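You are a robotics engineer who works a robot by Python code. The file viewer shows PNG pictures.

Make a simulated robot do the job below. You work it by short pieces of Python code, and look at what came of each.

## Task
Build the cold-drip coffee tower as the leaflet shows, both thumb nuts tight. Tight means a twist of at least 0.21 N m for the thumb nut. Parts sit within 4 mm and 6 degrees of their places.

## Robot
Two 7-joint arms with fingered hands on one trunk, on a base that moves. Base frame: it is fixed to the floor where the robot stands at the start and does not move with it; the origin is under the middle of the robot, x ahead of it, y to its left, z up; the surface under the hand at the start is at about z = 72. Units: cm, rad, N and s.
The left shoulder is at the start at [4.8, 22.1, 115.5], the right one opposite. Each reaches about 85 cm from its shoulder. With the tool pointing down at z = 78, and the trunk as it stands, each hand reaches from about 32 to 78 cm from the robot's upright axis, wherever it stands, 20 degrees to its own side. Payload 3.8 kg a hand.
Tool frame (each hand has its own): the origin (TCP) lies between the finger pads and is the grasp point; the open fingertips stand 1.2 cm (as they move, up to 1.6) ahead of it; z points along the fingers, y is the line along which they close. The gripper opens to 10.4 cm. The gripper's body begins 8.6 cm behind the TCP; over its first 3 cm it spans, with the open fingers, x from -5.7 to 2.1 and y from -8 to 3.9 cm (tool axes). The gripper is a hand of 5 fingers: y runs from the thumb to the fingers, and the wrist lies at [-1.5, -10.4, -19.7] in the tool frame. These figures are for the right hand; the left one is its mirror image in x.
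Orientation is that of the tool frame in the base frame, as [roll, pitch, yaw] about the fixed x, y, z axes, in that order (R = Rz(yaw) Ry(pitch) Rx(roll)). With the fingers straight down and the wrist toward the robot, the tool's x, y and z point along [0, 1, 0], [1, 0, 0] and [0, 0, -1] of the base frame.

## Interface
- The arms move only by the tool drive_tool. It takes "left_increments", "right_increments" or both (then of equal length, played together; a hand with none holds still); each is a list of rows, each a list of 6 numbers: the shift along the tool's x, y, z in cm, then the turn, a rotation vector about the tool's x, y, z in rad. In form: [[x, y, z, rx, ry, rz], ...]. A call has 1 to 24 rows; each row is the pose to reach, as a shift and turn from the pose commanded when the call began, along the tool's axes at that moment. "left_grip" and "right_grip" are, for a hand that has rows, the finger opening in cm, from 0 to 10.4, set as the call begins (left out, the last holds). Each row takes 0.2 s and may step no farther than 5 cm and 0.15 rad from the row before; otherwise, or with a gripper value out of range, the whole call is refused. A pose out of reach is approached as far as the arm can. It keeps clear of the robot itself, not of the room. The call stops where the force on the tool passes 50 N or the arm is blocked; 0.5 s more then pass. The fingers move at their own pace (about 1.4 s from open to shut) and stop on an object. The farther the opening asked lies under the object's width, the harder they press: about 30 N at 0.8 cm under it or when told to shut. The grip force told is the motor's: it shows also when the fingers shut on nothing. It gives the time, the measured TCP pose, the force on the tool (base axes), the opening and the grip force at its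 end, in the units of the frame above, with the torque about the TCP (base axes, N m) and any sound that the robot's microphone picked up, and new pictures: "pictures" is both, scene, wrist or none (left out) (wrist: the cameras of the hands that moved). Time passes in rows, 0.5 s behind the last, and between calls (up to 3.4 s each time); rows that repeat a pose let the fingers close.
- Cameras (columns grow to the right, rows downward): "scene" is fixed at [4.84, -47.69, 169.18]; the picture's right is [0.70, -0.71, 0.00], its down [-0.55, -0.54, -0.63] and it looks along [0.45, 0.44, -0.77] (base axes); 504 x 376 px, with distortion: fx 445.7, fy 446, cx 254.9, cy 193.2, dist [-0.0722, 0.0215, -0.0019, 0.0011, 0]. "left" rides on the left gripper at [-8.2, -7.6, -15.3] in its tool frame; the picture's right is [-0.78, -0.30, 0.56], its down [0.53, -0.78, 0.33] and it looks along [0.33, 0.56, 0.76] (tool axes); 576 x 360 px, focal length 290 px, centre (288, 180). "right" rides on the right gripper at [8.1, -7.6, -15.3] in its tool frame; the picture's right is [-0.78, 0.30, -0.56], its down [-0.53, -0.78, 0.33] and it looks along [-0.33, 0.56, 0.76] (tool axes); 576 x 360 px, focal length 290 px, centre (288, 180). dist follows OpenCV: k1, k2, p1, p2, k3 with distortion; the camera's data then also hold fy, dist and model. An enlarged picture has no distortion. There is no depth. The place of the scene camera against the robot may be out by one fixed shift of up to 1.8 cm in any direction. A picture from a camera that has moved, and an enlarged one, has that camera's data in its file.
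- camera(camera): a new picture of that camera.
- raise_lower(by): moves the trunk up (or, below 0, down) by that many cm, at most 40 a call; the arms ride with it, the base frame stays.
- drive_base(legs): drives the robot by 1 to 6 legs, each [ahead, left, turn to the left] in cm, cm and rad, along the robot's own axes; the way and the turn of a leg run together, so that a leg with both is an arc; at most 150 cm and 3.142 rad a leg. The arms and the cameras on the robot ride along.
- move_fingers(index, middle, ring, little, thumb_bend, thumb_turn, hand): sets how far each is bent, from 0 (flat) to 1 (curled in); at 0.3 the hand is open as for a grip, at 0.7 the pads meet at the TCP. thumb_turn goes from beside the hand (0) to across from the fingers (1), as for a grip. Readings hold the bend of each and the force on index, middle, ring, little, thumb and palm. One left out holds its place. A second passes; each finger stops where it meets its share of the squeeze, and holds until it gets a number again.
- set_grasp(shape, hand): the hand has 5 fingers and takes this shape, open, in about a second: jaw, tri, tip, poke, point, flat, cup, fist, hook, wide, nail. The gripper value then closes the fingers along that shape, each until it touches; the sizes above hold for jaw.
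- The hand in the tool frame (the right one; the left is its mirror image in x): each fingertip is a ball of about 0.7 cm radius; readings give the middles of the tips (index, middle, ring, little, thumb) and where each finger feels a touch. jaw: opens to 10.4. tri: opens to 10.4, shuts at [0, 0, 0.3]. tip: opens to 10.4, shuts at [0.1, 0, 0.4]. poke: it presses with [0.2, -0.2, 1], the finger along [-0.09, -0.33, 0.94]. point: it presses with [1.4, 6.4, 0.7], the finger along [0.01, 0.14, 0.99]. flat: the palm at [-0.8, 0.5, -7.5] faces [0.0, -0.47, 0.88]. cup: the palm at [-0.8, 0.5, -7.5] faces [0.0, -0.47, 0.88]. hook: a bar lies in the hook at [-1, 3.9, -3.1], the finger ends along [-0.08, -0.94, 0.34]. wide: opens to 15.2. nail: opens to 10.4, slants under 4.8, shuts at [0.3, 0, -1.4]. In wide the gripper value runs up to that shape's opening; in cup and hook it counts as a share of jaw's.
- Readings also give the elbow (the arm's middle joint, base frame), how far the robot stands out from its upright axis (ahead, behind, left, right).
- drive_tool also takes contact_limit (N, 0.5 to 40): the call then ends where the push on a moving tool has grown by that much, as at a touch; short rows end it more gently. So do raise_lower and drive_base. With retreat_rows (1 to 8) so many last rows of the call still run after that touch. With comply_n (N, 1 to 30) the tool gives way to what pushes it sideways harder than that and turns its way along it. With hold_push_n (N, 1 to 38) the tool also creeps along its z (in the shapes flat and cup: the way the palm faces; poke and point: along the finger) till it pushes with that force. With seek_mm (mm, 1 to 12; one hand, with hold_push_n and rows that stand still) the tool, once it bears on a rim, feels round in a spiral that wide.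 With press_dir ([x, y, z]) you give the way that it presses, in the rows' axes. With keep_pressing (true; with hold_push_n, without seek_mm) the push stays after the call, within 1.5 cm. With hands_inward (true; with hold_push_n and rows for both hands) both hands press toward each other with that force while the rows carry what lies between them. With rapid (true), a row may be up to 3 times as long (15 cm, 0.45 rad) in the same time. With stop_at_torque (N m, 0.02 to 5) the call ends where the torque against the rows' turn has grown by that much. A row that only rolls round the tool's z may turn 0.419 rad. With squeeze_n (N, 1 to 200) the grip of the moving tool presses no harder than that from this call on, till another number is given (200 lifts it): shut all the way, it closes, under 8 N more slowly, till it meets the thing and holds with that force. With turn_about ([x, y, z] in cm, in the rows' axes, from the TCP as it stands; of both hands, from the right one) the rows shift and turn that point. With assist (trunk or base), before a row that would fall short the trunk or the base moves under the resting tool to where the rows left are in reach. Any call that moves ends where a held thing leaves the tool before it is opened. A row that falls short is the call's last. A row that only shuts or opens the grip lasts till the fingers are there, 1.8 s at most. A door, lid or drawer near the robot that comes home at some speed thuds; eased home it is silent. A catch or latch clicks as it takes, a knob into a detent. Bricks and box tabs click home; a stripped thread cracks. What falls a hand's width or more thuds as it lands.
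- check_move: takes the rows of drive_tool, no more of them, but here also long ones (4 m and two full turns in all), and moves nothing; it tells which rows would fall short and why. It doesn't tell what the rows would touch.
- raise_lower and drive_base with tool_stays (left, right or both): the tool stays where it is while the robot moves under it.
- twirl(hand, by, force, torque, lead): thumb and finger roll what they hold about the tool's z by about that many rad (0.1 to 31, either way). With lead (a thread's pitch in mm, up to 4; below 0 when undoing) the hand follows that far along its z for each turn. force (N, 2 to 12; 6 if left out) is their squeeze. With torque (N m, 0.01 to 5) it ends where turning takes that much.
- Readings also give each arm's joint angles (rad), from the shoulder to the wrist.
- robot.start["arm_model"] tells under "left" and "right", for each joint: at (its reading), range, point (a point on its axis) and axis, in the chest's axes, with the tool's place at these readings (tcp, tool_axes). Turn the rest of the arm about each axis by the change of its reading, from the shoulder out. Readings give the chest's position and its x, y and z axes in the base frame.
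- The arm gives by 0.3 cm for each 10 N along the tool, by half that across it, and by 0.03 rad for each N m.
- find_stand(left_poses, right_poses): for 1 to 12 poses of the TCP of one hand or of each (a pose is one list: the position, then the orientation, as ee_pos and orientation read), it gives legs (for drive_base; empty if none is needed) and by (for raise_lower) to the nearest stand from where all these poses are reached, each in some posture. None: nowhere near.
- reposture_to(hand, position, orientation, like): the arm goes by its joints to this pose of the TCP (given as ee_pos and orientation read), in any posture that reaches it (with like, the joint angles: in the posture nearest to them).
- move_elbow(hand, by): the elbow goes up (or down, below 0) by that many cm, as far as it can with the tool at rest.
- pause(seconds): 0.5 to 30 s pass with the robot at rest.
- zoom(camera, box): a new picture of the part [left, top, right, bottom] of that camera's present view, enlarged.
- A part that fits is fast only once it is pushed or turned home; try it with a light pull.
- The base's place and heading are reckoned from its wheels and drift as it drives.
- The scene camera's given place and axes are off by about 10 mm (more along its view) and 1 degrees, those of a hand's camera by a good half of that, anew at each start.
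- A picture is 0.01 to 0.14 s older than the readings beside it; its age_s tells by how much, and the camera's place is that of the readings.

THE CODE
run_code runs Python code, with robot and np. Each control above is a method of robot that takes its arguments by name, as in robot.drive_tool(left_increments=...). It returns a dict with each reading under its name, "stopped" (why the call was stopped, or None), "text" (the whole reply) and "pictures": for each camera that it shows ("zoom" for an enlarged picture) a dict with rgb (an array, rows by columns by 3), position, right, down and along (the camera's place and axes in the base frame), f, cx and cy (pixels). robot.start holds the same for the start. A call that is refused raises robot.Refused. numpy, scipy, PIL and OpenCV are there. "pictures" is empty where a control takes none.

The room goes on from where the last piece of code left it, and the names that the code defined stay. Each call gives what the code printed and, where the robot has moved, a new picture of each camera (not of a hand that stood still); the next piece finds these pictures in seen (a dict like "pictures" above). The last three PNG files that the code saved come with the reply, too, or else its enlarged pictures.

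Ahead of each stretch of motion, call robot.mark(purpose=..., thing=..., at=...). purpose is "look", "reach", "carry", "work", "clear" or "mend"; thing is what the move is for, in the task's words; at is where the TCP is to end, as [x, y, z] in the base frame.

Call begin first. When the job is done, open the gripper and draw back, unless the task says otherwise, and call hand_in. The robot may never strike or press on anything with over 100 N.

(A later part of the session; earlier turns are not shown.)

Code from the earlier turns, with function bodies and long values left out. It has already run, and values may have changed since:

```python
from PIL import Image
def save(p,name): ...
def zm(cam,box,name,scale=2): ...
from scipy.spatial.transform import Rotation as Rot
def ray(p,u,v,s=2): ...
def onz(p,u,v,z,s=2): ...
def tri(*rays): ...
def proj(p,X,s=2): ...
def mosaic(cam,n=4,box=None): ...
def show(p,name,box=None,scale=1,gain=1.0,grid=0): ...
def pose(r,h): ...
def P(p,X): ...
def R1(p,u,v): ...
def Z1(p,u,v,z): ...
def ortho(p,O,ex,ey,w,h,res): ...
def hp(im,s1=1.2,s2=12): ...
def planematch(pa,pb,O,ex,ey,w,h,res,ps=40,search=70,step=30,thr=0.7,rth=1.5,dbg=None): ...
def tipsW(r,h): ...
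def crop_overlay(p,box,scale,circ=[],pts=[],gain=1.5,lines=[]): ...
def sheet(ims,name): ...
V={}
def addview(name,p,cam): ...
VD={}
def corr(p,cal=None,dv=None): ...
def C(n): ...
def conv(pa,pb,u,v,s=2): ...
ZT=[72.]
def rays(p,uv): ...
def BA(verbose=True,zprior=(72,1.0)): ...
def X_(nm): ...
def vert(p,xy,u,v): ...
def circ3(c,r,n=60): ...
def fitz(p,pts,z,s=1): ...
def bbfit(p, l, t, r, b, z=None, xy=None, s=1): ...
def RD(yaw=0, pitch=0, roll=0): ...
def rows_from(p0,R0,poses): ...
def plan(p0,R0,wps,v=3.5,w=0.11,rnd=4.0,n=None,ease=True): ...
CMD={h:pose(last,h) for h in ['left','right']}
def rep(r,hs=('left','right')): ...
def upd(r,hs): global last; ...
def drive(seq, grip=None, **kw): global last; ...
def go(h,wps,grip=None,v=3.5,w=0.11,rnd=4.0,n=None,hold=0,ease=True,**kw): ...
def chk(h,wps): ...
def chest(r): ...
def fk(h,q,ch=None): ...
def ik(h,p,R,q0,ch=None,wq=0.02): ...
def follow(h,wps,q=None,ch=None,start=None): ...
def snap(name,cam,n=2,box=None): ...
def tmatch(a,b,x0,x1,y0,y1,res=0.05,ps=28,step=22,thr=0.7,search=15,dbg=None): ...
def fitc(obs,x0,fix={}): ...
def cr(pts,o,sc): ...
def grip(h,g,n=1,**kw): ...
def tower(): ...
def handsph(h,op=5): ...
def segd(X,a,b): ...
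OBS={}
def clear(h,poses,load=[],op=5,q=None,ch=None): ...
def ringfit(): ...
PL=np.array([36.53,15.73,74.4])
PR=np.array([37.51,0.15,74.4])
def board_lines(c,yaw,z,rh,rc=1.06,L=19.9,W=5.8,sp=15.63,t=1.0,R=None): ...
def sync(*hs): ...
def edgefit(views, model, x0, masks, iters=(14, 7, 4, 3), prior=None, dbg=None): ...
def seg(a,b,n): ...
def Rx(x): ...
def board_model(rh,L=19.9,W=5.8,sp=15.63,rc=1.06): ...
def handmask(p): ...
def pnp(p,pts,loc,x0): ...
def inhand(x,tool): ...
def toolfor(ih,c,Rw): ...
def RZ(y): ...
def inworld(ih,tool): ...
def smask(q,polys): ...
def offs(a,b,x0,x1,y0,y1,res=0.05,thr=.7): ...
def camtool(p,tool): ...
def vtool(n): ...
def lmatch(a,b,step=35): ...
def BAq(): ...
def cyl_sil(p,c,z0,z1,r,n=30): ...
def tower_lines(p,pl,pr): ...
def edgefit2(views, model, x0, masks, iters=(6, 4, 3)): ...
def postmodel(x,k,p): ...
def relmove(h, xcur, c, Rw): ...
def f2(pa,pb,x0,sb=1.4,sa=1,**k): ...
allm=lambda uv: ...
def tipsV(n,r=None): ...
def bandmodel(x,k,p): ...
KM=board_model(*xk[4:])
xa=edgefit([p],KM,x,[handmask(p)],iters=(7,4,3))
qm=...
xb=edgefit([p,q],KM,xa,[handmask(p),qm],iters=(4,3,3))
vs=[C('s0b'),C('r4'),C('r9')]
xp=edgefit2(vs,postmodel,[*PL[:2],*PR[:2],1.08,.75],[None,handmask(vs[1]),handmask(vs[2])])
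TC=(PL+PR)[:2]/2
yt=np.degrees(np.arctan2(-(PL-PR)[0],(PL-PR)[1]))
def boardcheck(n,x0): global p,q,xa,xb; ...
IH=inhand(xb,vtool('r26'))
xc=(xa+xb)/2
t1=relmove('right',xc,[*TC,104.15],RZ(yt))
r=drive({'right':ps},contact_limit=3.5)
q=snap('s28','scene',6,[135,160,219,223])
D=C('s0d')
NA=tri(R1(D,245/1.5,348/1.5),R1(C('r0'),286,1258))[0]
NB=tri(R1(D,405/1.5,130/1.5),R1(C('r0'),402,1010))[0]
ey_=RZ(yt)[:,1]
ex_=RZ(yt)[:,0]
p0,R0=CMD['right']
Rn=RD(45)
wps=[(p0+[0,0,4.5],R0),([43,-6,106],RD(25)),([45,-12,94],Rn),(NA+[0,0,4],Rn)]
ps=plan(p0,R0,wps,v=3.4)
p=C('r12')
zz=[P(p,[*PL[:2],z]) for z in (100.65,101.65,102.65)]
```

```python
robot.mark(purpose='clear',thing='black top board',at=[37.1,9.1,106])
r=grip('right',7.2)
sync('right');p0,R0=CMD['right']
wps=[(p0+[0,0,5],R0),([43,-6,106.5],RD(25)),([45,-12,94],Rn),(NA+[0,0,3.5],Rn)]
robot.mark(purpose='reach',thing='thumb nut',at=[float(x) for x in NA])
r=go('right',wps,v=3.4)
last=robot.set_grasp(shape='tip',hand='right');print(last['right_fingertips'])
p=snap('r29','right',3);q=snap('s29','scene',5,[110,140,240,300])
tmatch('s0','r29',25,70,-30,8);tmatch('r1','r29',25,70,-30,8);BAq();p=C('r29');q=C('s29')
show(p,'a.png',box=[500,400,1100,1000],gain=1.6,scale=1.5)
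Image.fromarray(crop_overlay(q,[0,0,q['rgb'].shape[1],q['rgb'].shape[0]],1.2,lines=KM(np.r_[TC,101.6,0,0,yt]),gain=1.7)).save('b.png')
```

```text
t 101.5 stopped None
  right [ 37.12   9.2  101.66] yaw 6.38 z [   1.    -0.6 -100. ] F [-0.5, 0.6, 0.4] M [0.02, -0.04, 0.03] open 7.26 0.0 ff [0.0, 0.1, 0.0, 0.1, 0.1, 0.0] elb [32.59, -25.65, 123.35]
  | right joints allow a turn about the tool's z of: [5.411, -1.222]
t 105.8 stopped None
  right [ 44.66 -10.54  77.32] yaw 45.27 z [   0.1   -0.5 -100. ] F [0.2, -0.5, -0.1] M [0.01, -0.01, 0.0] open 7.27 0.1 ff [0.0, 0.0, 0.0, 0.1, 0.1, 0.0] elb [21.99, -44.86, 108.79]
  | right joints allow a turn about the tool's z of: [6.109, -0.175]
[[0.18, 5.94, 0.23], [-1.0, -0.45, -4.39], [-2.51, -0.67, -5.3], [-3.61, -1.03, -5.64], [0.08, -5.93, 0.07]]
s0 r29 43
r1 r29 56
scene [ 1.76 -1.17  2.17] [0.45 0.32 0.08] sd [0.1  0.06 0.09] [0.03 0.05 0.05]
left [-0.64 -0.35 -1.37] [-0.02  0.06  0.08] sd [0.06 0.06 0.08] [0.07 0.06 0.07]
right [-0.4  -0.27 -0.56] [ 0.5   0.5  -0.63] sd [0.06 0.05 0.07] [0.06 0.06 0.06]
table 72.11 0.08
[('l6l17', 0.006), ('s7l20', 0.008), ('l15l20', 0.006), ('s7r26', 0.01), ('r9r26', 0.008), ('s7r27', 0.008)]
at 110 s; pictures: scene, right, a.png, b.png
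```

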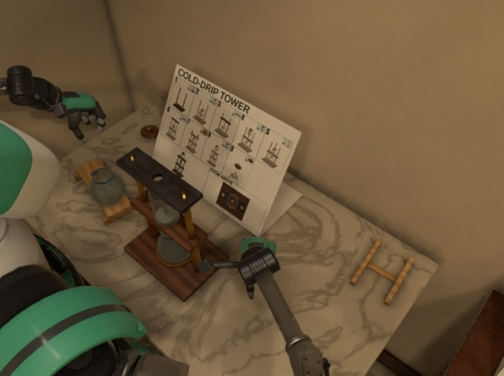

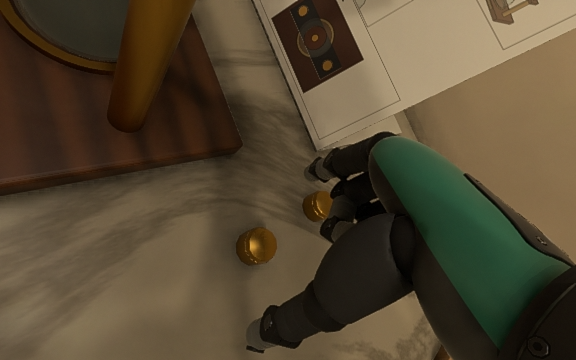

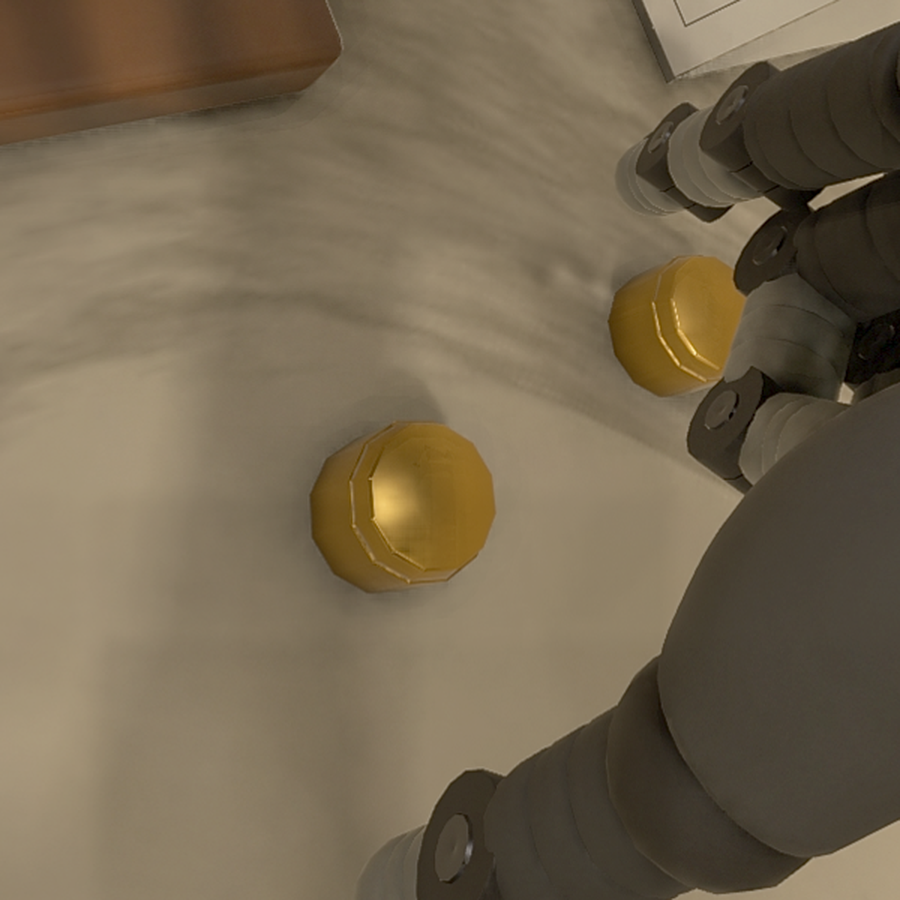

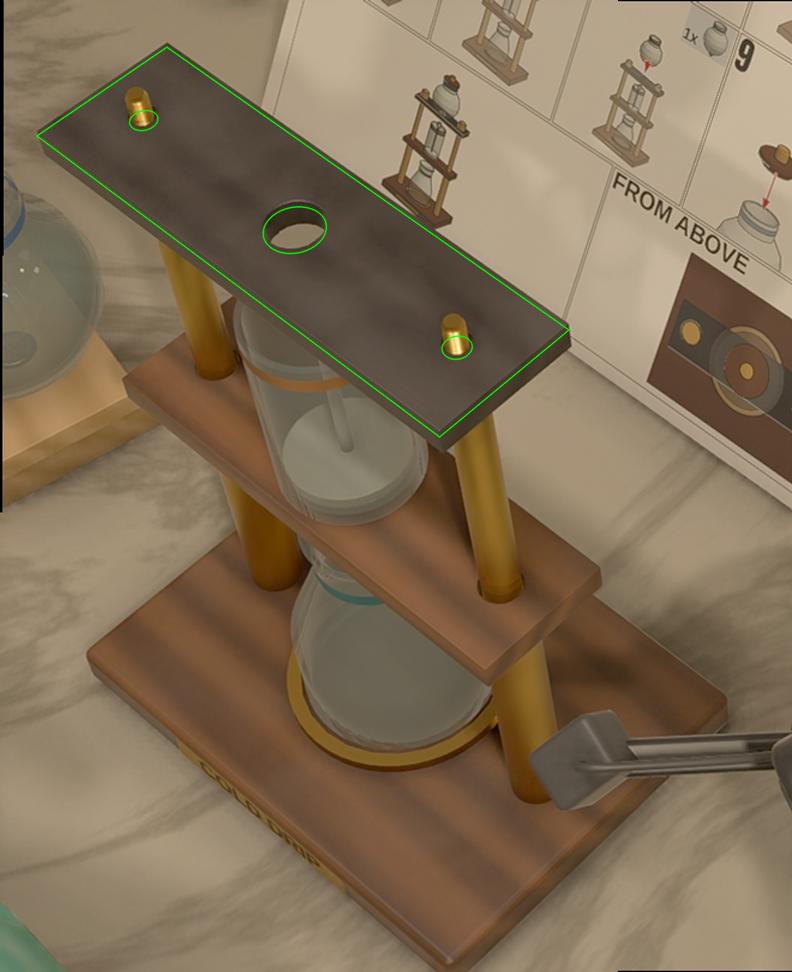

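```python
o=(500,400)
bt=fitc([(p,cr([(311,493),(312,538),(334,574),(370,592),(326,459)],o,1.5))],[44.5,-10.3,ZT[0],1.4],fix={2:ZT[0]});print('bottom',bt)
tp=fitc([(p,cr([(372,517),(371,477),(386,444),(412,423),(443,425),(474,443),(492,475),(495,512),(479,548),(452,570),(424,570),(393,550)],o,1.5)),(C('s0d'),cr([(245,307),(200,340),(290,350),(240,388),(215,378),(270,380)],(0,0),1.5))],[44.5,-10.3,73.8,1.2]);print('top',tp)
sh=fitc([(p,cr([(353,480),(355,527),(376,565),(410,583),(445,581)],o,1.5))],[44.5,-10.3,73.4,1.4],fix={0:tp[0][0],1:tp[0][1]});print('shoulder',sh)
vx=np.array([Z1(p,*u,sh[0][2]) for u in cr([(353,480),(355,527),(376,565),(410,583),(445,581)],o,1.5)])-tp[0][:3];print(np.degrees(np.arctan2(vx[:,1],vx[:,0]))%30)
print(vtool('r29')[0],pose(last,'right')[0])
```

```text
bottom (array([ 44.47, -10.28,  72.11,   1.37]), np.float64(0.014))
top (array([ 44.5 , -10.28,  74.  ,   1.22]), np.float64(0.038))
shoulder (array([ 44.5 , -10.28,  73.66,   1.4 ]), np.float64(0.039))
[ 0.3   2.09  0.66 28.3  25.86]
[ 44.62 -10.57  77.53] [ 44.68 -10.51  77.5 ]
at 110 s; pictures: none, as the robot has not moved
```

```python
NA=np.array([44.49,-10.28,ZT[0]])
CMD['right']=vtool('r29')
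pn=NA+[0,0,1.35]-0.1*Rn[:,0]
r=go('right',[(pn+[0,0,2],Rn),(pn,Rn)],grip=4.4,n=7,rnd=1)
def nutlines(c,R=np.eye(3)): return [np.array(c)+circ3([0,0,z],r_)@R.T for z,r_ in [(0,1.37),(1.55,1.39),(1.9,1.21)]]
p=snap('r30','right',3);tmatch('r29','r30',25,70,-30,8);tmatch('s0','r30',25,70,-30,8);BAq();p=C('r30');t=tipsV('r30');print(t[[0,4]],t[[0,4]].mean(0),vtool('r30')[0])
Image.fromarray(crop_overlay(p,[700,520,1060,920],2,[(x,.6) for x in t],lines=nutlines(NA),gain=1.7)).save('a.png')
```

```text
t 114.0 stopped None
  right [ 44.66 -10.18  73.24] yaw 44.87 z [  -0.5    0.4 -100. ] F [-0.1, -0.4, 0.4] M [0.0, 0.0, 0.0] open 4.38 0.0 ff [0.0, 0.0, 0.0, 0.0, 0.0, 0.0] elb [21.81, -43.8, 107.39]
  | right joints allow a turn about the tool's z of: [6.283, -0.175]
r29 r30 52
s0 r30 39
scene [ 1.76 -1.17  2.18] [0.45 0.32 0.08] sd [0.1  0.06 0.09] [0.03 0.05 0.05]
left [-0.64 -0.36 -1.38] [-0.02  0.07  0.08] sd [0.06 0.06 0.08] [0.07 0.06 0.07]
right [-0.4  -0.28 -0.56] [ 0.49  0.5  -0.64] sd [0.06 0.05 0.07] [0.06 0.06 0.06]
table 72.13 0.08
[('l6l17', 0.006), ('s7l20', 0.008), ('l15l20', 0.006), ('s7r26', 0.01), ('r9r26', 0.008), ('s7r27', 0.008)]
[[ 46.57  -8.26  73.15]
 [ 42.35 -12.41  73.18]] [ 44.46 -10.33  73.17] [ 44.51 -10.28  73.49]
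at 114 s; pictures: scene, right, a.png
```

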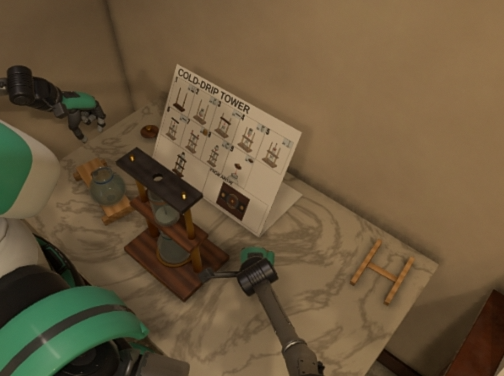

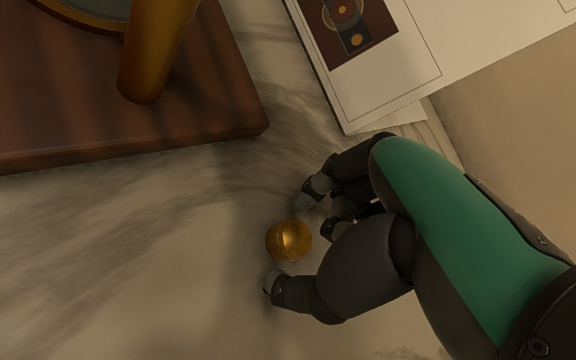

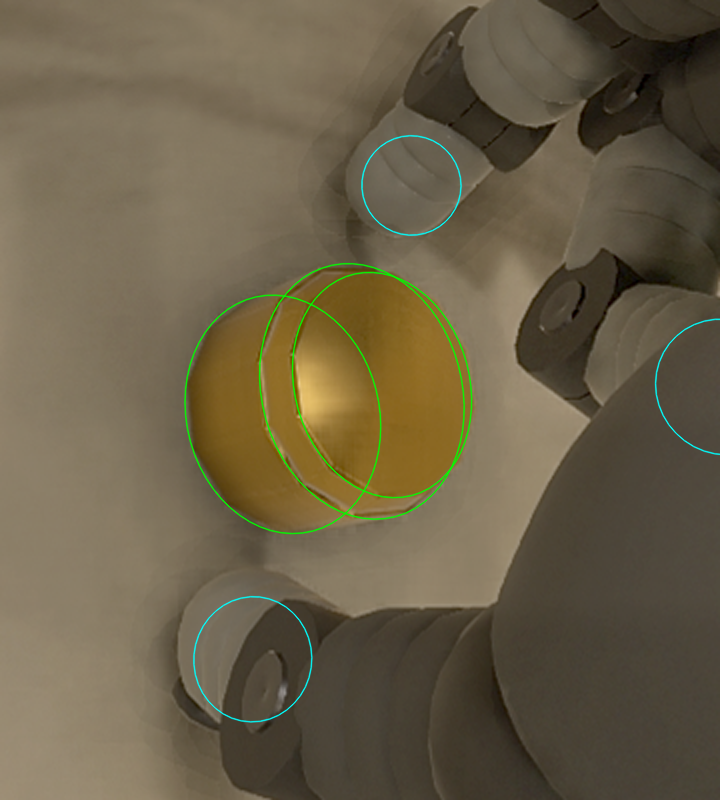

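```python
sync('right')
r=grip('right',1.5,squeeze_n=10);print(r['right_fingertips'],r.get('right_touch'))
p=snap('r31','right',6,[245,200,341,260]);V['r31']['same']='r30';VD['r31']=VD['r30'];p=C('r31')
Image.fromarray(crop_overlay(p,[0,0,576,360],1.6,lines=nutlines(NA),gain=1.7)).save('a.png')
sync('right');p0,R0=CMD['right'];Rs=RD(25)
ST=102.95
pr_=np.r_[PR[:2],ST+0.7+1.25]-0.1*Rs[:,0]
wps=[(p0+[0,-0.5,5],R0),([44.5,-11,100],R0),([42,-6,107],Rs),(pr_+[0,0,1.5],Rs),(pr_,Rs)]
chk('right',wps);ps=plan(p0,R0,wps,v=3.2);print(len(ps));clear('right',ps,op=2.8,load=[[0,0,.3,1.5]]);
```

```text
t 115.3 stopped None
  right [ 44.67 -10.18  73.24] yaw 44.87 z [  -0.5    0.4 -100. ] F [-0.5, 0.3, 0.1] M [0.0, -0.04, -0.02] open 2.36 9.9 ff [8.2, 0.0, 0.1, 0.0, 8.3, 0.0] elb [21.81, -43.8, 107.39]
  | right joints allow a turn about the tool's z of: [6.283, -0.175]
[[0.08, 1.85, 0.35], [-0.83, -0.29, -5.29], [-2.51, -0.72, -6.19], [-3.56, -0.87, -6.75], [-0.02, -1.82, 0.33]] [[0.13, 1.39, 0.36], None, None, None, [0.01, -1.23, 0.34]]
every row is in reach
right fingertips at the last pose, as now bent (base frame): [[38.9, 1.0, 104.5], [37.3, -0.8, 110.2], [37.7, -2.4, 111.0], [38.1, -3.5, 111.6], [35.6, -0.7, 104.6]]
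17
{'PL': (13.0, 16, 7), 'PR': (0.2, 16, 14), 'wall': (29.1, 0, 11), 'ikerr': (-0.0, 16, 0), 'leaf': (9.8, 0, 10), 'globe': (34.2, 16, 7), 'cyl': (8.5, 16, 14), 'br0': (5.7, 0, 12), 'br1': (6.7, 0, 12), 'br2': (7.2, 1, 3), 'bk0': (1.8, 16, 6), 'bk1': (1.2, 16, 14), 'bk2': (1.9, 16, 14)} qmin [ 1.27  0.69 -1.75  1.92 -2.34  0.58 -2.78] qmax [ 1.93  1.11 -1.43  2.32 -1.73  1.41 -1.9 ]
at 115 s; pictures: scene, right, a.png
```

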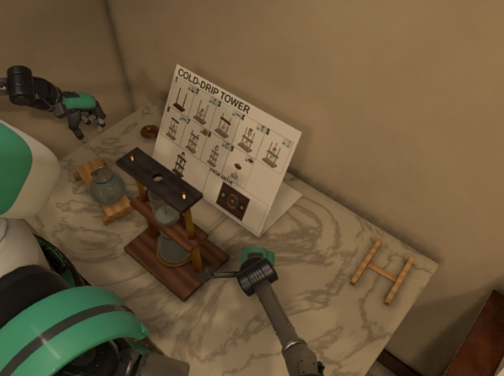

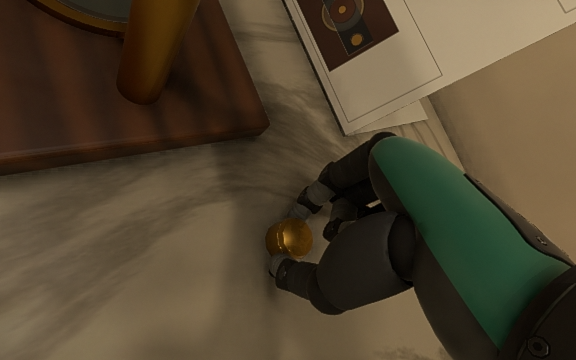

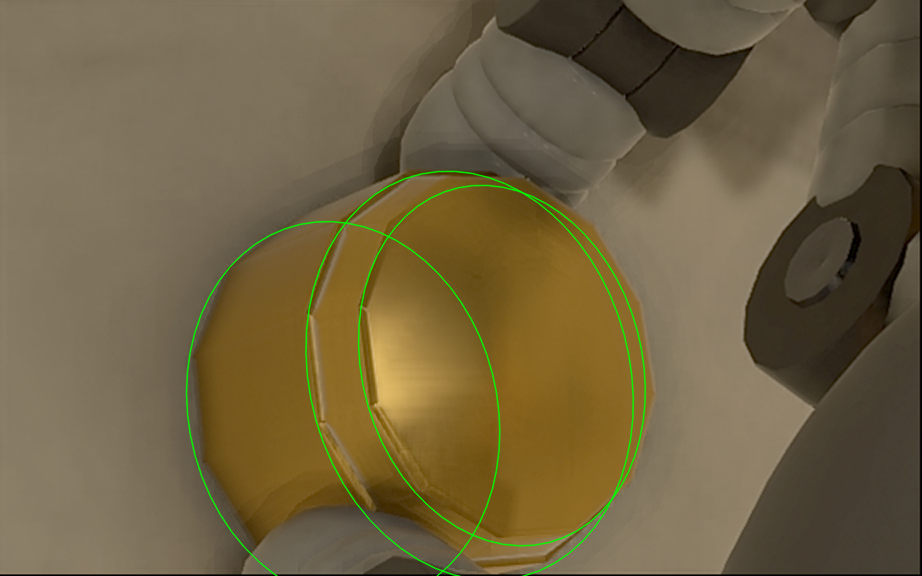

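```python
def nutmodel(x,k,p):
    R=Rot.from_euler('xyz',x[3:6],degrees=True).as_matrix();c=np.array(x[:3]);L=[]
    a=np.radians(np.arange(13)*30);cam=R.T@(p['position']-c);ac=np.arctan2(cam[1],cam[0])
    vx=lambda i,r,z:np.array([r*np.cos(a[i]),r*np.sin(a[i]),z])
    for i in range(12):
        am=(a[i]+a[i+1])/2;face=np.cos(am-NV[k])
        L.append(seg(vx(i,NS[0],NS[1]),vx(i+1,NS[0],NS[1]),6))
        if face>0.2: L+= [seg(vx(i,NS[2],NS[3]),vx(i+1,NS[2],NS[3]),6),seg(vx(i,NS[4],0.03),vx(i+1,NS[4],0.03),6)]
    return [c+l@R.T for l in L]
NS=[1.21,1.9,1.39,1.55,1.38]
def nutfit(views,x0,fixz=False,iters=(10,6,4)):
    global NV
    R=Rx(x0);NV=[np.arctan2(*(R.T@(p['position']-x0[:3]))[[1,0]]) for p in views]
    return edgefit2(views,nutmodel,x0,[None]*len(views),iters=iters)
p=C('r31');NV=[np.arctan2(*(p['position']-NA)[[1,0]])]
def m_(x,k,p):
    global NS
    NS=[x[3],x[4],x[5],x[6],x[7]];return nutmodel(np.array([x[0],x[1],ZT[0],0,0,x[2]]),k,p)
xn=edgefit2([p],m_,[*NA[:2],0,1.21,1.9,1.39,1.55,1.38],[None],iters=(10,6,4));print(np.round(xn,3));m_(xn,0,p)
x31=np.array([xn[0],xn[1],ZT[0],0,0,xn[2]]);IHN=inhand(x31,vtool('r31'));print(IHN[0])
Image.fromarray(crop_overlay(p,[0,0,576,360],1.4,lines=nutmodel(x31,0,p),gain=1.7)).save('a.png')
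pr_=np.r_[PR[:2],ST+2.2]-Rs@IHN[0]
robot.mark(purpose='carry',thing='thumb nut',at=[float(pr_[0]),float(pr_[1]),float(pr_[2]-2.3)])
CMD['right']=vtool('r31');p0,R0=CMD['right']
wps=[(p0+[0,-0.5,5],R0),([44.5,-11,100],R0),([42,-6,107.5],Rs),(pr_+[0,0,1.0],Rs),(pr_,Rs)]
r=go('right',wps,v=3.2);print(r['right_fingertips'],r.get('right_touch'))
p=snap('r32','right',3);snap('r32b','right',6,[225,205,321,275]);V['r32b']['same']='r32'
lmatch('s7','r32');tmatch('s0','r32',25,70,-20,48);lmatch('r9','r32');BAq();p=C('r32b')
x=inworld(IHN,vtool('r32'));print(x)
NV=[np.arctan2(*(Rx(x).T@(p['position']-x[:3]))[[1,0]])]
Image.fromarray(crop_overlay(p,[0,0,p['rgb'].shape[1],p['rgb'].shape[0]],1.6,lines=nutmodel(x,0,p)+[circ3([*PR[:2],ST],.3),circ3([*PR[:2],101.7],.48)],gain=1.7)).save('b.png')
```

```text
n [104] med [0.29] sd [0.01 0.   0.53 0.   0.02 0.01 0.02 0.01]
[ 44.53 -10.23  -0.49   1.25   1.91   1.34   1.47   1.37]
[0.04 0.03 1.36]
t 119.8 stopped None
  right [ 37.94  -0.01 106.53] yaw 25.11 z [  -1.4    1.4 -100. ] F [-0.3, -0.3, -0.2] M [-0.04, -0.01, 0.0] open 2.38 10.2 ff [8.5, 0.0, 0.0, 0.0, 8.5, 0.0] elb [28.01, -39.07, 122.33]
  | right joints allow a turn about the tool's z of: [5.585, -0.698]
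[[0.08, 1.85, 0.35], [-0.73, -0.21, -5.85], [-2.61, -0.49, -6.5], [-3.69, -0.59, -6.98], [-0.02, -1.82, 0.33]] [[0.17, 1.35, 0.42], None, None, None, [0.06, -1.44, 0.3]]
s7 r32 leaf 165
s0 r32 29
r9 r32 leaf 152
scene [ 1.78 -1.17  2.19] [0.45 0.31 0.09] sd [0.09 0.06 0.09] [0.03 0.05 0.05]
left [-0.64 -0.36 -1.38] [-0.02  0.07  0.09] sd [0.06 0.06 0.08] [0.06 0.06 0.07]
right [-0.4  -0.28 -0.57] [ 0.47  0.5  -0.63] sd [0.05 0.05 0.07] [0.06 0.06 0.06]
table 72.14 0.08
[('l15l20', 0.006), ('s7r26', 0.01), ('r9r26', 0.008), ('s7r27', 0.008), ('s7r32', 0.011), ('r9r32', 0.005)]
[ 37.84   0.05 105.41   0.91   1.62 -20.31]
at 120 s; pictures: scene, right, a.png, b.png
```

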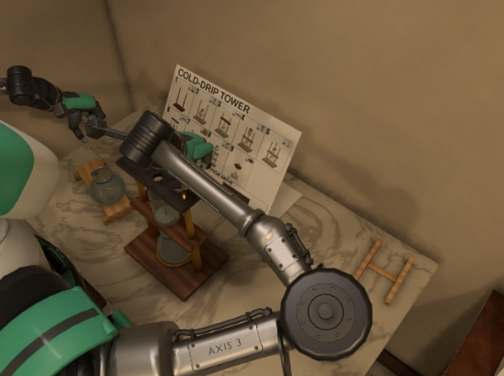

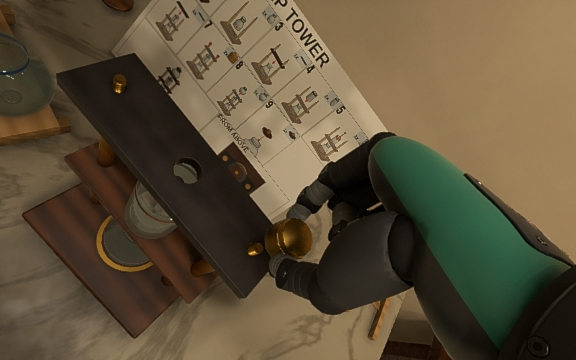

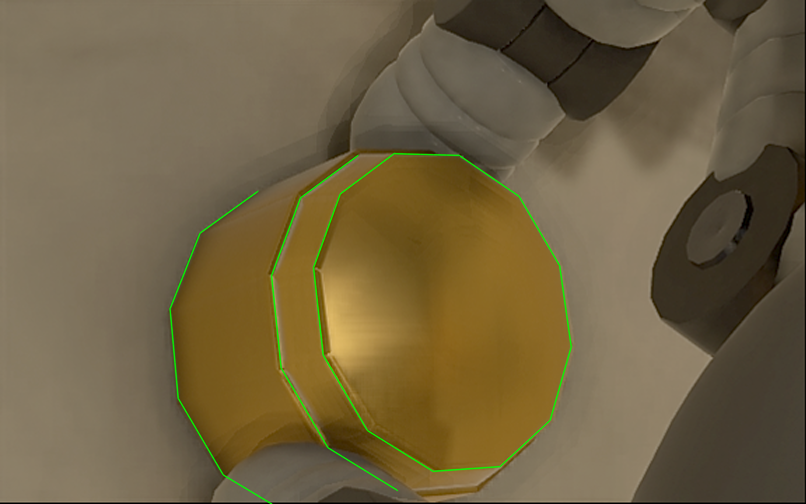

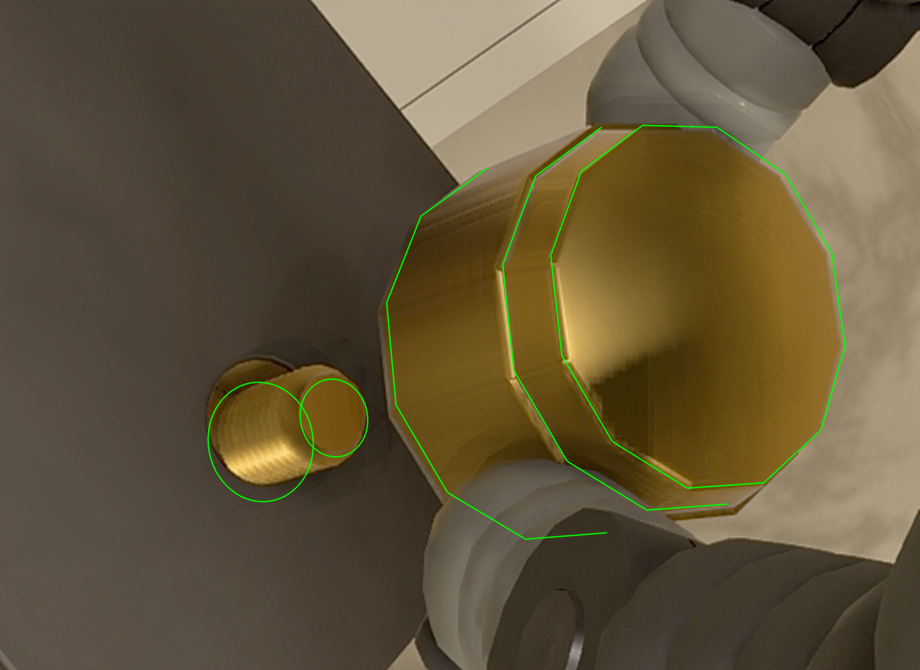

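```python
xn=nutfit([p],x,iters=(8,5,4));print(xn)
print('stud',Z1(p,332/1.6,416/1.6,ST))
xc=(xn+x)/2
sync('right')
t1=relmove('right',xc,[*PR[:2],ST+0.4],RZ(xc[5]))
r=go('right',[(t1[0]+[0,0,0.8],t1[1]),t1],n=5,rnd=.4,hold=1)
def nutcheck(n,PP):
    global p,q,x,xn
    p=snap('r'+n,'right',3,[0,0,480,300]);snap('r'+n+'b','right',6,[225,205,321,275]);V['r'+n+'b']['same']='r'+n
    u=P(C('s0'),[*PP[:2],103.5]);u=(u-[V['s0']['cx'],V['s0']['cy']])/4+[254.9,193.2]
    q=snap('s'+n,'scene',6,[u[0]-42,u[1]-31,u[0]+42,u[1]+31])
    lmatch('s7','r'+n);lmatch('r9','r'+n);tmatch('r9','r'+n,20,70,-20,48);BAq();p=C('r'+n+'b');q=C('s'+n)
    x=inworld(IHN,vtool('r'+n));print('pred',x)
    xn=nutfit([p],x,iters=(8,5,4));print('fit',xn,'stud',PP[:2])
    st=[circ3([*PP[:2],ST],.3)]
    global NV
    a=crop_overlay(p,[0,0,p['rgb'].shape[1],p['rgb'].shape[0]],1.2,lines=nutmodel(xn,0,p)+st,gain=1.7)
    NV=[np.arctan2(*(Rx(xn).T@(q['position']-xn[:3]))[[1,0]])]
    uq=P(q,[*PP[:2],103.5])
    sheet([a,crop_overlay(q,[uq[0]-80,uq[1]-80,uq[0]+80,uq[1]+80],3.2,lines=nutmodel(xn,0,q)+st,gain=1.7)],'a.png')
IHN=inhand(xc,vtool('r32'))
nutcheck('33',PR)
```

```text
n [107] med [0.52] sd [0.02 0.01 0.02 0.29 0.22 0.63]
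[ 37.65   0.08 105.51   0.05   4.82 -19.25]
stud [ 37.45   0.23 102.95]
t 121.2 stopped None
  right [ 37.62   0.02 104.42] yaw 24.91 z [  3.1  -1.3 -99.9] F [1.0, 0.3, -0.4] M [0.01, -0.02, -0.01] open 2.38 10.3 ff [8.6, 0.0, 0.1, 0.0, 8.5, 0.0] elb [28.51, -38.53, 122.41]
  | right joints allow a turn about the tool's z of: [5.585, -0.698]
s7 r33 leaf 134
r9 r33 leaf 137
r9 r33 10
scene [ 1.77 -1.18  2.19] [0.44 0.32 0.08] sd [0.09 0.06 0.09] [0.03 0.05 0.05]
left [-0.65 -0.36 -1.38] [-0.02  0.07  0.09] sd [0.06 0.06 0.08] [0.06 0.06 0.06]
right [-0.4  -0.28 -0.58] [ 0.46  0.5  -0.63] sd [0.05 0.05 0.07] [0.06 0.05 0.05]
table 72.14 0.08
[('r9r26', 0.008), ('s7r27', 0.008), ('s7r32', 0.011), ('r9r32', 0.005), ('s7r33', 0.009), ('r9r33', 0.009)]
pred [ 37.52   0.09 103.12   0.02   0.17 -19.8 ]
n [104] med [0.46] sd [0.02 0.01 0.02 0.27 0.19 0.6 ]
fit [ 37.42   0.11 103.16  -0.4    1.96 -19.23] stud [37.45  0.21]
at 121 s; pictures: scene, right, a.png
```

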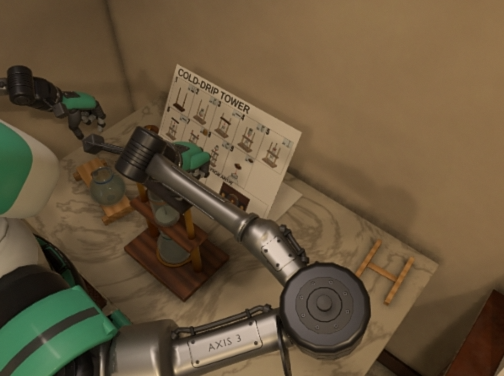

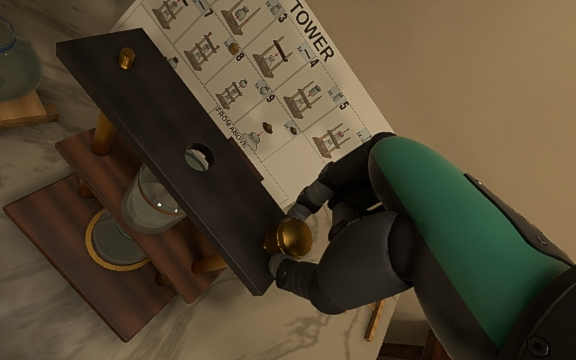

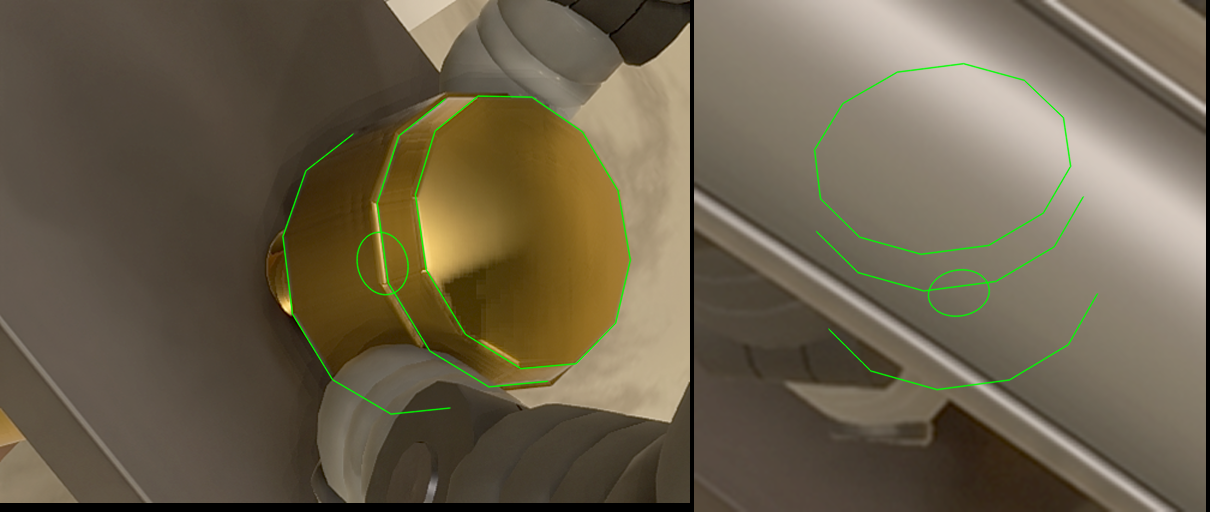

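```python
IHN0=inhand(x31,vtool('r31'))
x0_=inworld(IHN0,vtool('r33'));print(x0_)
xc=0.7*x0_+0.3*xn;print(xc)
sync('right')
t1=relmove('right',xc,[*PR[:2],ST+0.15],RZ(xc[5]))
r=drive({'right':[t1,t1]+[(t1[0]-[0,0,z],t1[1]) for z in [.1,.2,.3,.4,.5,.6,.7,.8]]},contact_limit=2.5)
print(r['right_fingertips'],r.get('right_touch'))
IHN=IHN0
nutcheck('34',PR)
```

```text
[ 37.61   0.06 103.07   0.47  -1.44 -20.34]
[ 37.55   0.08 103.1    0.21  -0.42 -20.  ]
t 123.0 stopped stopped in row 6 (right hand): the force on the tool changed by as much as was asked; the commanded pose now lies on the row's line, as far along as the tool got
  right [ 37.66   0.15 104.18] yaw 25.01 z [   2.4   -2.  -100. ] F [0.8, 0.3, -0.1] M [-0.02, 0.02, -0.01] open 2.38 9.7 ff [8.5, 0.0, 0.1, 0.1, 8.5, 0.0] elb [28.37, -38.23, 122.32]
  | right joints allow a turn about the tool's z of: [5.585, -0.698]
  | stopped in row 6 (right hand): the force on the tool changed by as much as was asked; the commanded pose now lies on the row's line, as far along as the tool got
[[0.08, 1.85, 0.35], [-0.73, -0.21, -5.85], [-2.5, -0.43, -6.54], [-3.69, -0.59, -6.98], [-0.02, -1.82, 0.33]] [[-0.01, 1.29, 0.41], None, None, None, [-0.04, -1.37, 0.25]]
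s7 r34 leaf 130
r9 r34 leaf 135
r9 r34 13
scene [ 1.74 -1.2   2.18] [0.43 0.33 0.09] sd [0.09 0.06 0.09] [0.03 0.05 0.05]
left [-0.65 -0.35 -1.38] [-0.01  0.09  0.09] sd [0.06 0.06 0.08] [0.06 0.06 0.06]
right [-0.4  -0.28 -0.58] [ 0.44  0.51 -0.63] sd [0.05 0.05 0.07] [0.06 0.05 0.05]
table 72.14 0.08
[('s7r32', 0.011), ('r9r32', 0.006), ('s7r33', 0.008), ('r9r33', 0.009), ('s7r34', 0.013), ('r9r34', 0.011)]
pred [ 37.66   0.07 102.9    0.08  -1.14 -20.21]
n [108] med [0.47] sd [0.02 0.01 0.02 0.21 0.19 0.59]
fit [ 37.44   0.14 103.02   0.48   3.16 -19.43] stud [37.45  0.21]
at 123 s; pictures: scene, a.png
```

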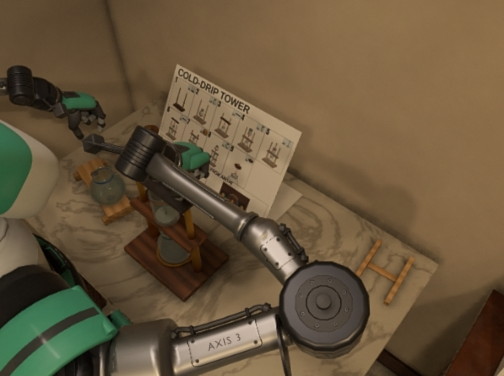

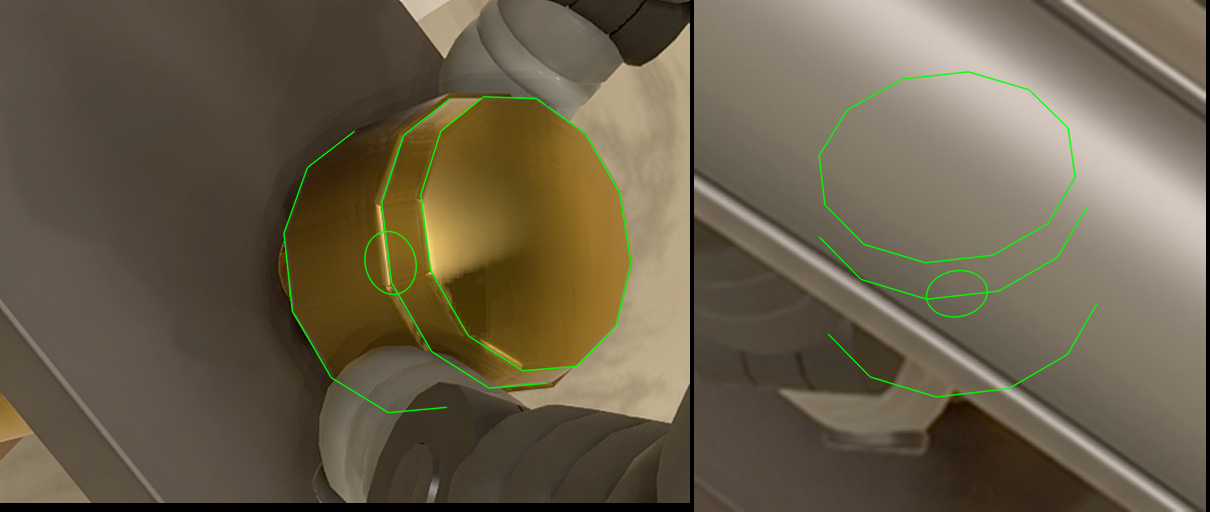

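```python
robot.mark(purpose='work',thing='thumb nut',at=[37.5,0.2,103.0])
sync('right');z0=pose(last,'right')[0]
r=drive({'right':[CMD['right']]*5},hold_push_n=4,seek_mm=2)
print(r['right_fingertips'],r.get('right_touch'),r.get('right_mean force'),pose(r,'right')[0]-z0)
nutcheck('35',PR)
```

```text
t 126.4 stopped stopped in row 5 (right hand): it sank and bears again, or is held from two sides; the commanded pose is now the measured one
  right [ 37.46   0.32 103.43] yaw 25.00 z [   1.4   -2.  -100. ] F [-0.9, -0.2, 1.5] M [0.0, 0.02, 0.02] open 2.48 10.0 ff [8.0, 0.0, 0.1, 0.0, 8.8, 0.1] elb [28.58, -37.76, 122.08]
  | right joints allow a turn about the tool's z of: [5.585, -0.698]
  | the right tool went since the first touch: [-0.07, 0.15, -0.74]
  | stopped in row 5 (right hand): it sank and bears again, or is held from two sides; the commanded pose is now the measured one
[[0.04, 1.87, 0.31], [-0.73, -0.21, -5.85], [-2.47, -0.44, -6.51], [-3.69, -0.59, -6.98], [0.12, -1.86, 0.25]] [[-0.04, 1.28, 0.35], None, None, None, [0.06, -1.43, 0.29]] [-0.8, 0.35, 1.36] [-0.2   0.17 -0.75]
s7 r35 leaf 123
r9 r35 leaf 126
r9 r35 14
scene [ 1.74 -1.21  2.18] [0.43 0.33 0.09] sd [0.09 0.06 0.09] [0.03 0.05 0.05]
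left [-0.65 -0.35 -1.39] [-0.01  0.09  0.09] sd [0.06 0.06 0.08] [0.06 0.06 0.06]
right [-0.41 -0.28 -0.58] [ 0.43  0.51 -0.63] sd [0.05 0.05 0.07] [0.06 0.05 0.05]
table 72.15 0.08
[('s7r33', 0.008), ('r9r33', 0.009), ('s7r34', 0.013), ('r9r34', 0.011), ('s7r35', 0.008), ('r9r35', 0.008)]
pred [ 37.52   0.28 102.22  -0.2   -0.57 -20.4 ]
n [105] med [0.43] sd [0.02 0.01 0.02 0.25 0.19 0.56]
fit [ 37.27   0.34 102.4   -0.12   2.95 -22.24] stud [37.45  0.21]
at 126 s; pictures: scene, right, a.png
```

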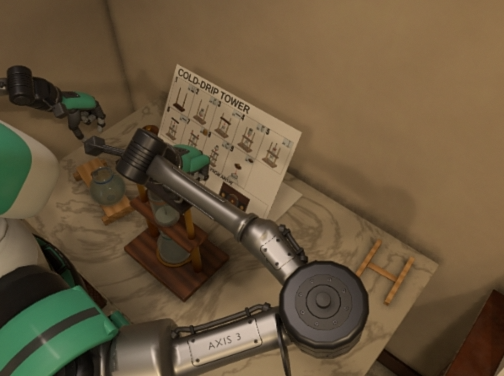

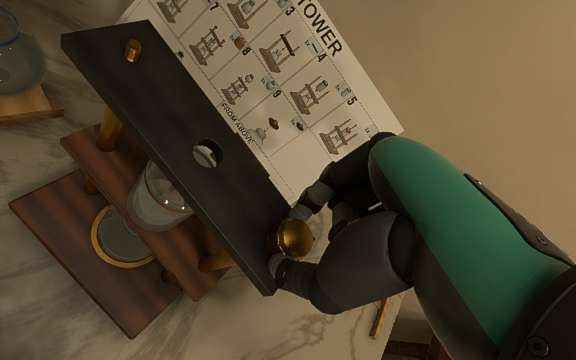

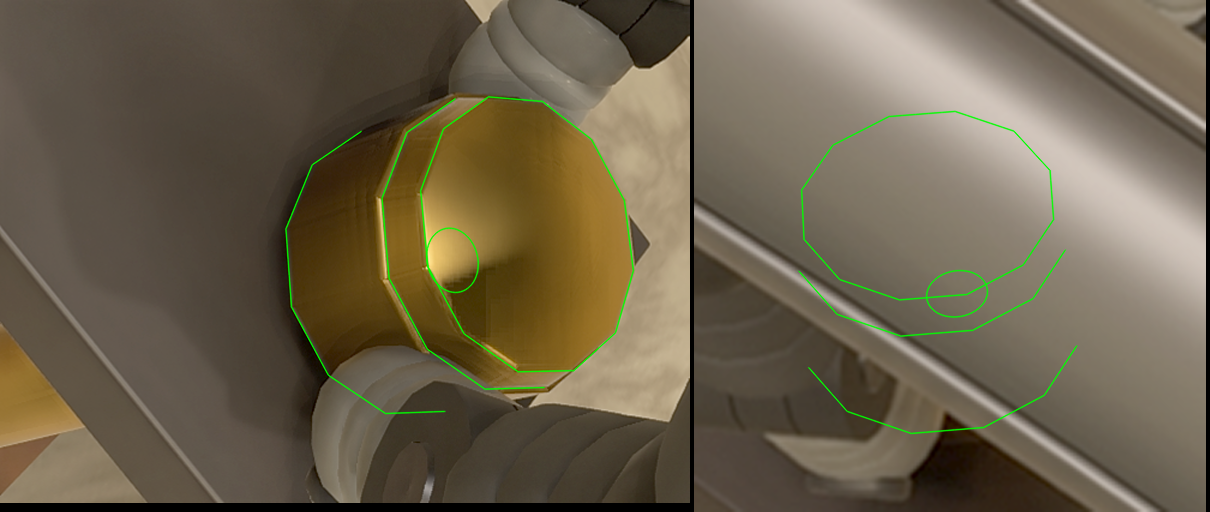

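```python
z0=pose(last,'right')[0]
r=robot.twirl(hand='right',by=12,force=6,torque=0.26,lead=1.25);upd(r,['right']);print(r['right_fingertips'],pose(r,'right')[0]-z0)
def nutlook(n,PP,z):
    global p,xn,NV
    p=snap('r'+n,'right',3,[0,0,480,300]);snap('r'+n+'b','right',6,[225,205,321,275]);V['r'+n+'b']['same']='r'+n
    lmatch('s7','r'+n);lmatch('r9','r'+n);BAq();p=C('r'+n+'b')
    ls=[circ3([*PP[:2],z],1.38),circ3([*PP[:2],z+1.9],1.24)]
    Image.fromarray(crop_overlay(p,[0,0,p['rgb'].shape[1],p['rgb'].shape[0]],1.4,lines=ls,gain=1.7)).save('a.png')
nutlook('36',PR,102.0)
```

```text
t 162.4 stopped None
  right [ 37.58   0.28 103.14] yaw 25.00 z [   1.4   -2.  -100. ] F [0.3, 0.0, 0.7] M [0.0, 0.01, 0.02] open 2.94 0.1 ff [0.1, 0.0, 0.0, 0.1, 0.1, 0.0] elb [28.72, -38.19, 122.12]
  | fingers rolled: 12.025
  | strokes: 18
[[0.68, 2.08, 0.43], [-0.88, -0.33, -5.08], [-2.48, -0.53, -5.77], [-3.7, -0.73, -6.51], [-0.83, -2.15, 0.28]] [ 0.12 -0.04 -0.29]
s7 r36 leaf 116
r9 r36 leaf 122
scene [ 1.73 -1.21  2.18] [0.43 0.33 0.09] sd [0.09 0.06 0.09] [0.03 0.05 0.04]
left [-0.65 -0.35 -1.39] [-0.01  0.09  0.09] sd [0.06 0.06 0.08] [0.06 0.06 0.06]
right [-0.4  -0.28 -0.59] [ 0.43  0.51 -0.63] sd [0.05 0.05 0.07] [0.05 0.05 0.05]
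table 72.15 0.08
[('s7r34', 0.013), ('r9r34', 0.011), ('s7r35', 0.008), ('r9r35', 0.008), ('s7r36', 0.008), ('r9r36', 0.007)]
at 162 s; pictures: scene, right, a.png
```

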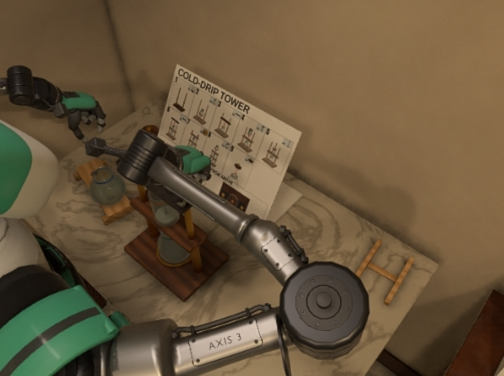

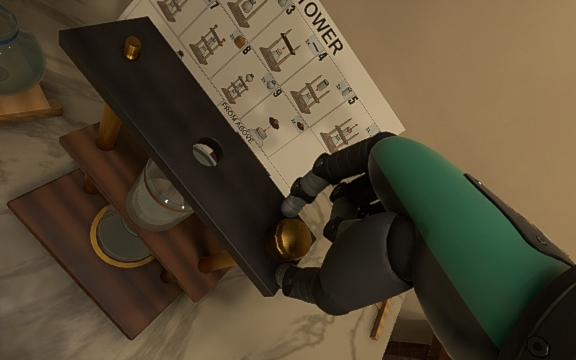

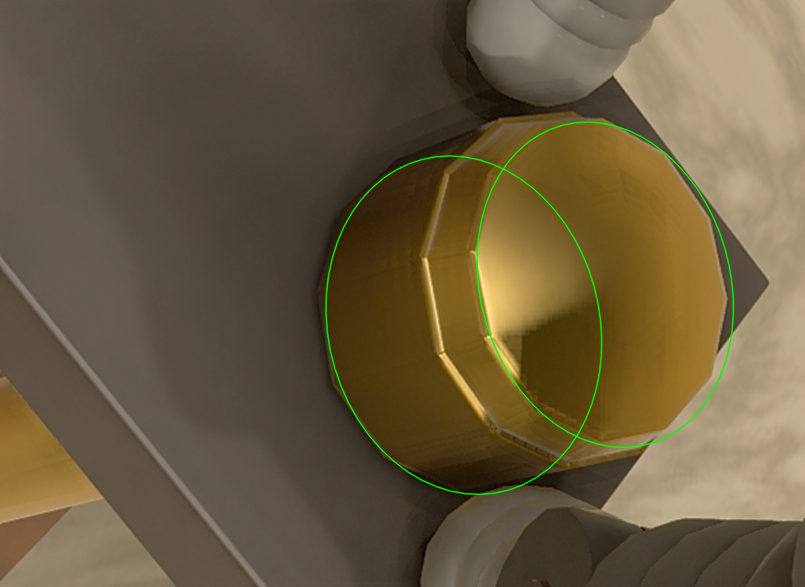

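```python
z0=pose(last,'right')[0]
r=robot.twirl(hand='right',by=20,force=6,torque=0.26,lead=1.25);upd(r,['right']);print(r['right_fingertips'],pose(r,'right')[0]-z0)
nutlook('37',PR,101.7)
```

```text
t 208.2 stopped it turns too hard, or the strokes slip, at about 0.14 N m
  right [ 35.42   0.38 102.74] yaw -152.70 z [  3.3  -1.8 -99.9] F [0.0, 1.4, 0.3] M [-0.01, 0.01, 0.0] open 3.74 0.1 ff [0.1, 0.0, 0.1, 0.1, 0.7, 0.0] elb [31.47, -23.68, 127.8]
  | fingers rolled: 9.704
  | strokes: 13
  | stopped: it turns too hard, or the strokes slip, at about 0.14 N m
[[0.05, 2.61, 0.37], [-1.02, -0.34, -4.64], [-2.47, -0.69, -5.63], [-3.62, -0.98, -6.21], [0.01, -2.59, 0.32]] [-2.16  0.1  -0.4 ]
s7 r37 leaf None
r9 r37 leaf None
scene [ 1.73 -1.21  2.18] [0.43 0.33 0.09] sd [0.09 0.06 0.09] [0.03 0.05 0.04]
left [-0.65 -0.35 -1.39] [-0.01  0.09  0.09] sd [0.06 0.06 0.08] [0.06 0.06 0.06]
right [-0.4  -0.28 -0.59] [ 0.43  0.51 -0.63] sd [0.05 0.05 0.07] [0.05 0.05 0.05]
table 72.15 0.08
Traceback (most recent call last):
  File "code82", line 4, in <module>
    nutlook('37',PR,101.7)
    ~~~~~~~^^^^^^^^^^^^^^^
  File "code81", line 7, in nutlook
    lmatch('s7','r'+n);lmatch('r9','r'+n);BAq();p=C('r'+n+'b')
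                                          ~~~^^
  File "code41", line 14, in BAq
    else: VD[n]=VD[V[n]['same']]
                ~~^^^^^^^^^^^^^^
KeyError: 'r37'
at 208 s; pictures: scene, right, 764_zoom.png, 765_zoom.png, 766_zoom.png
```

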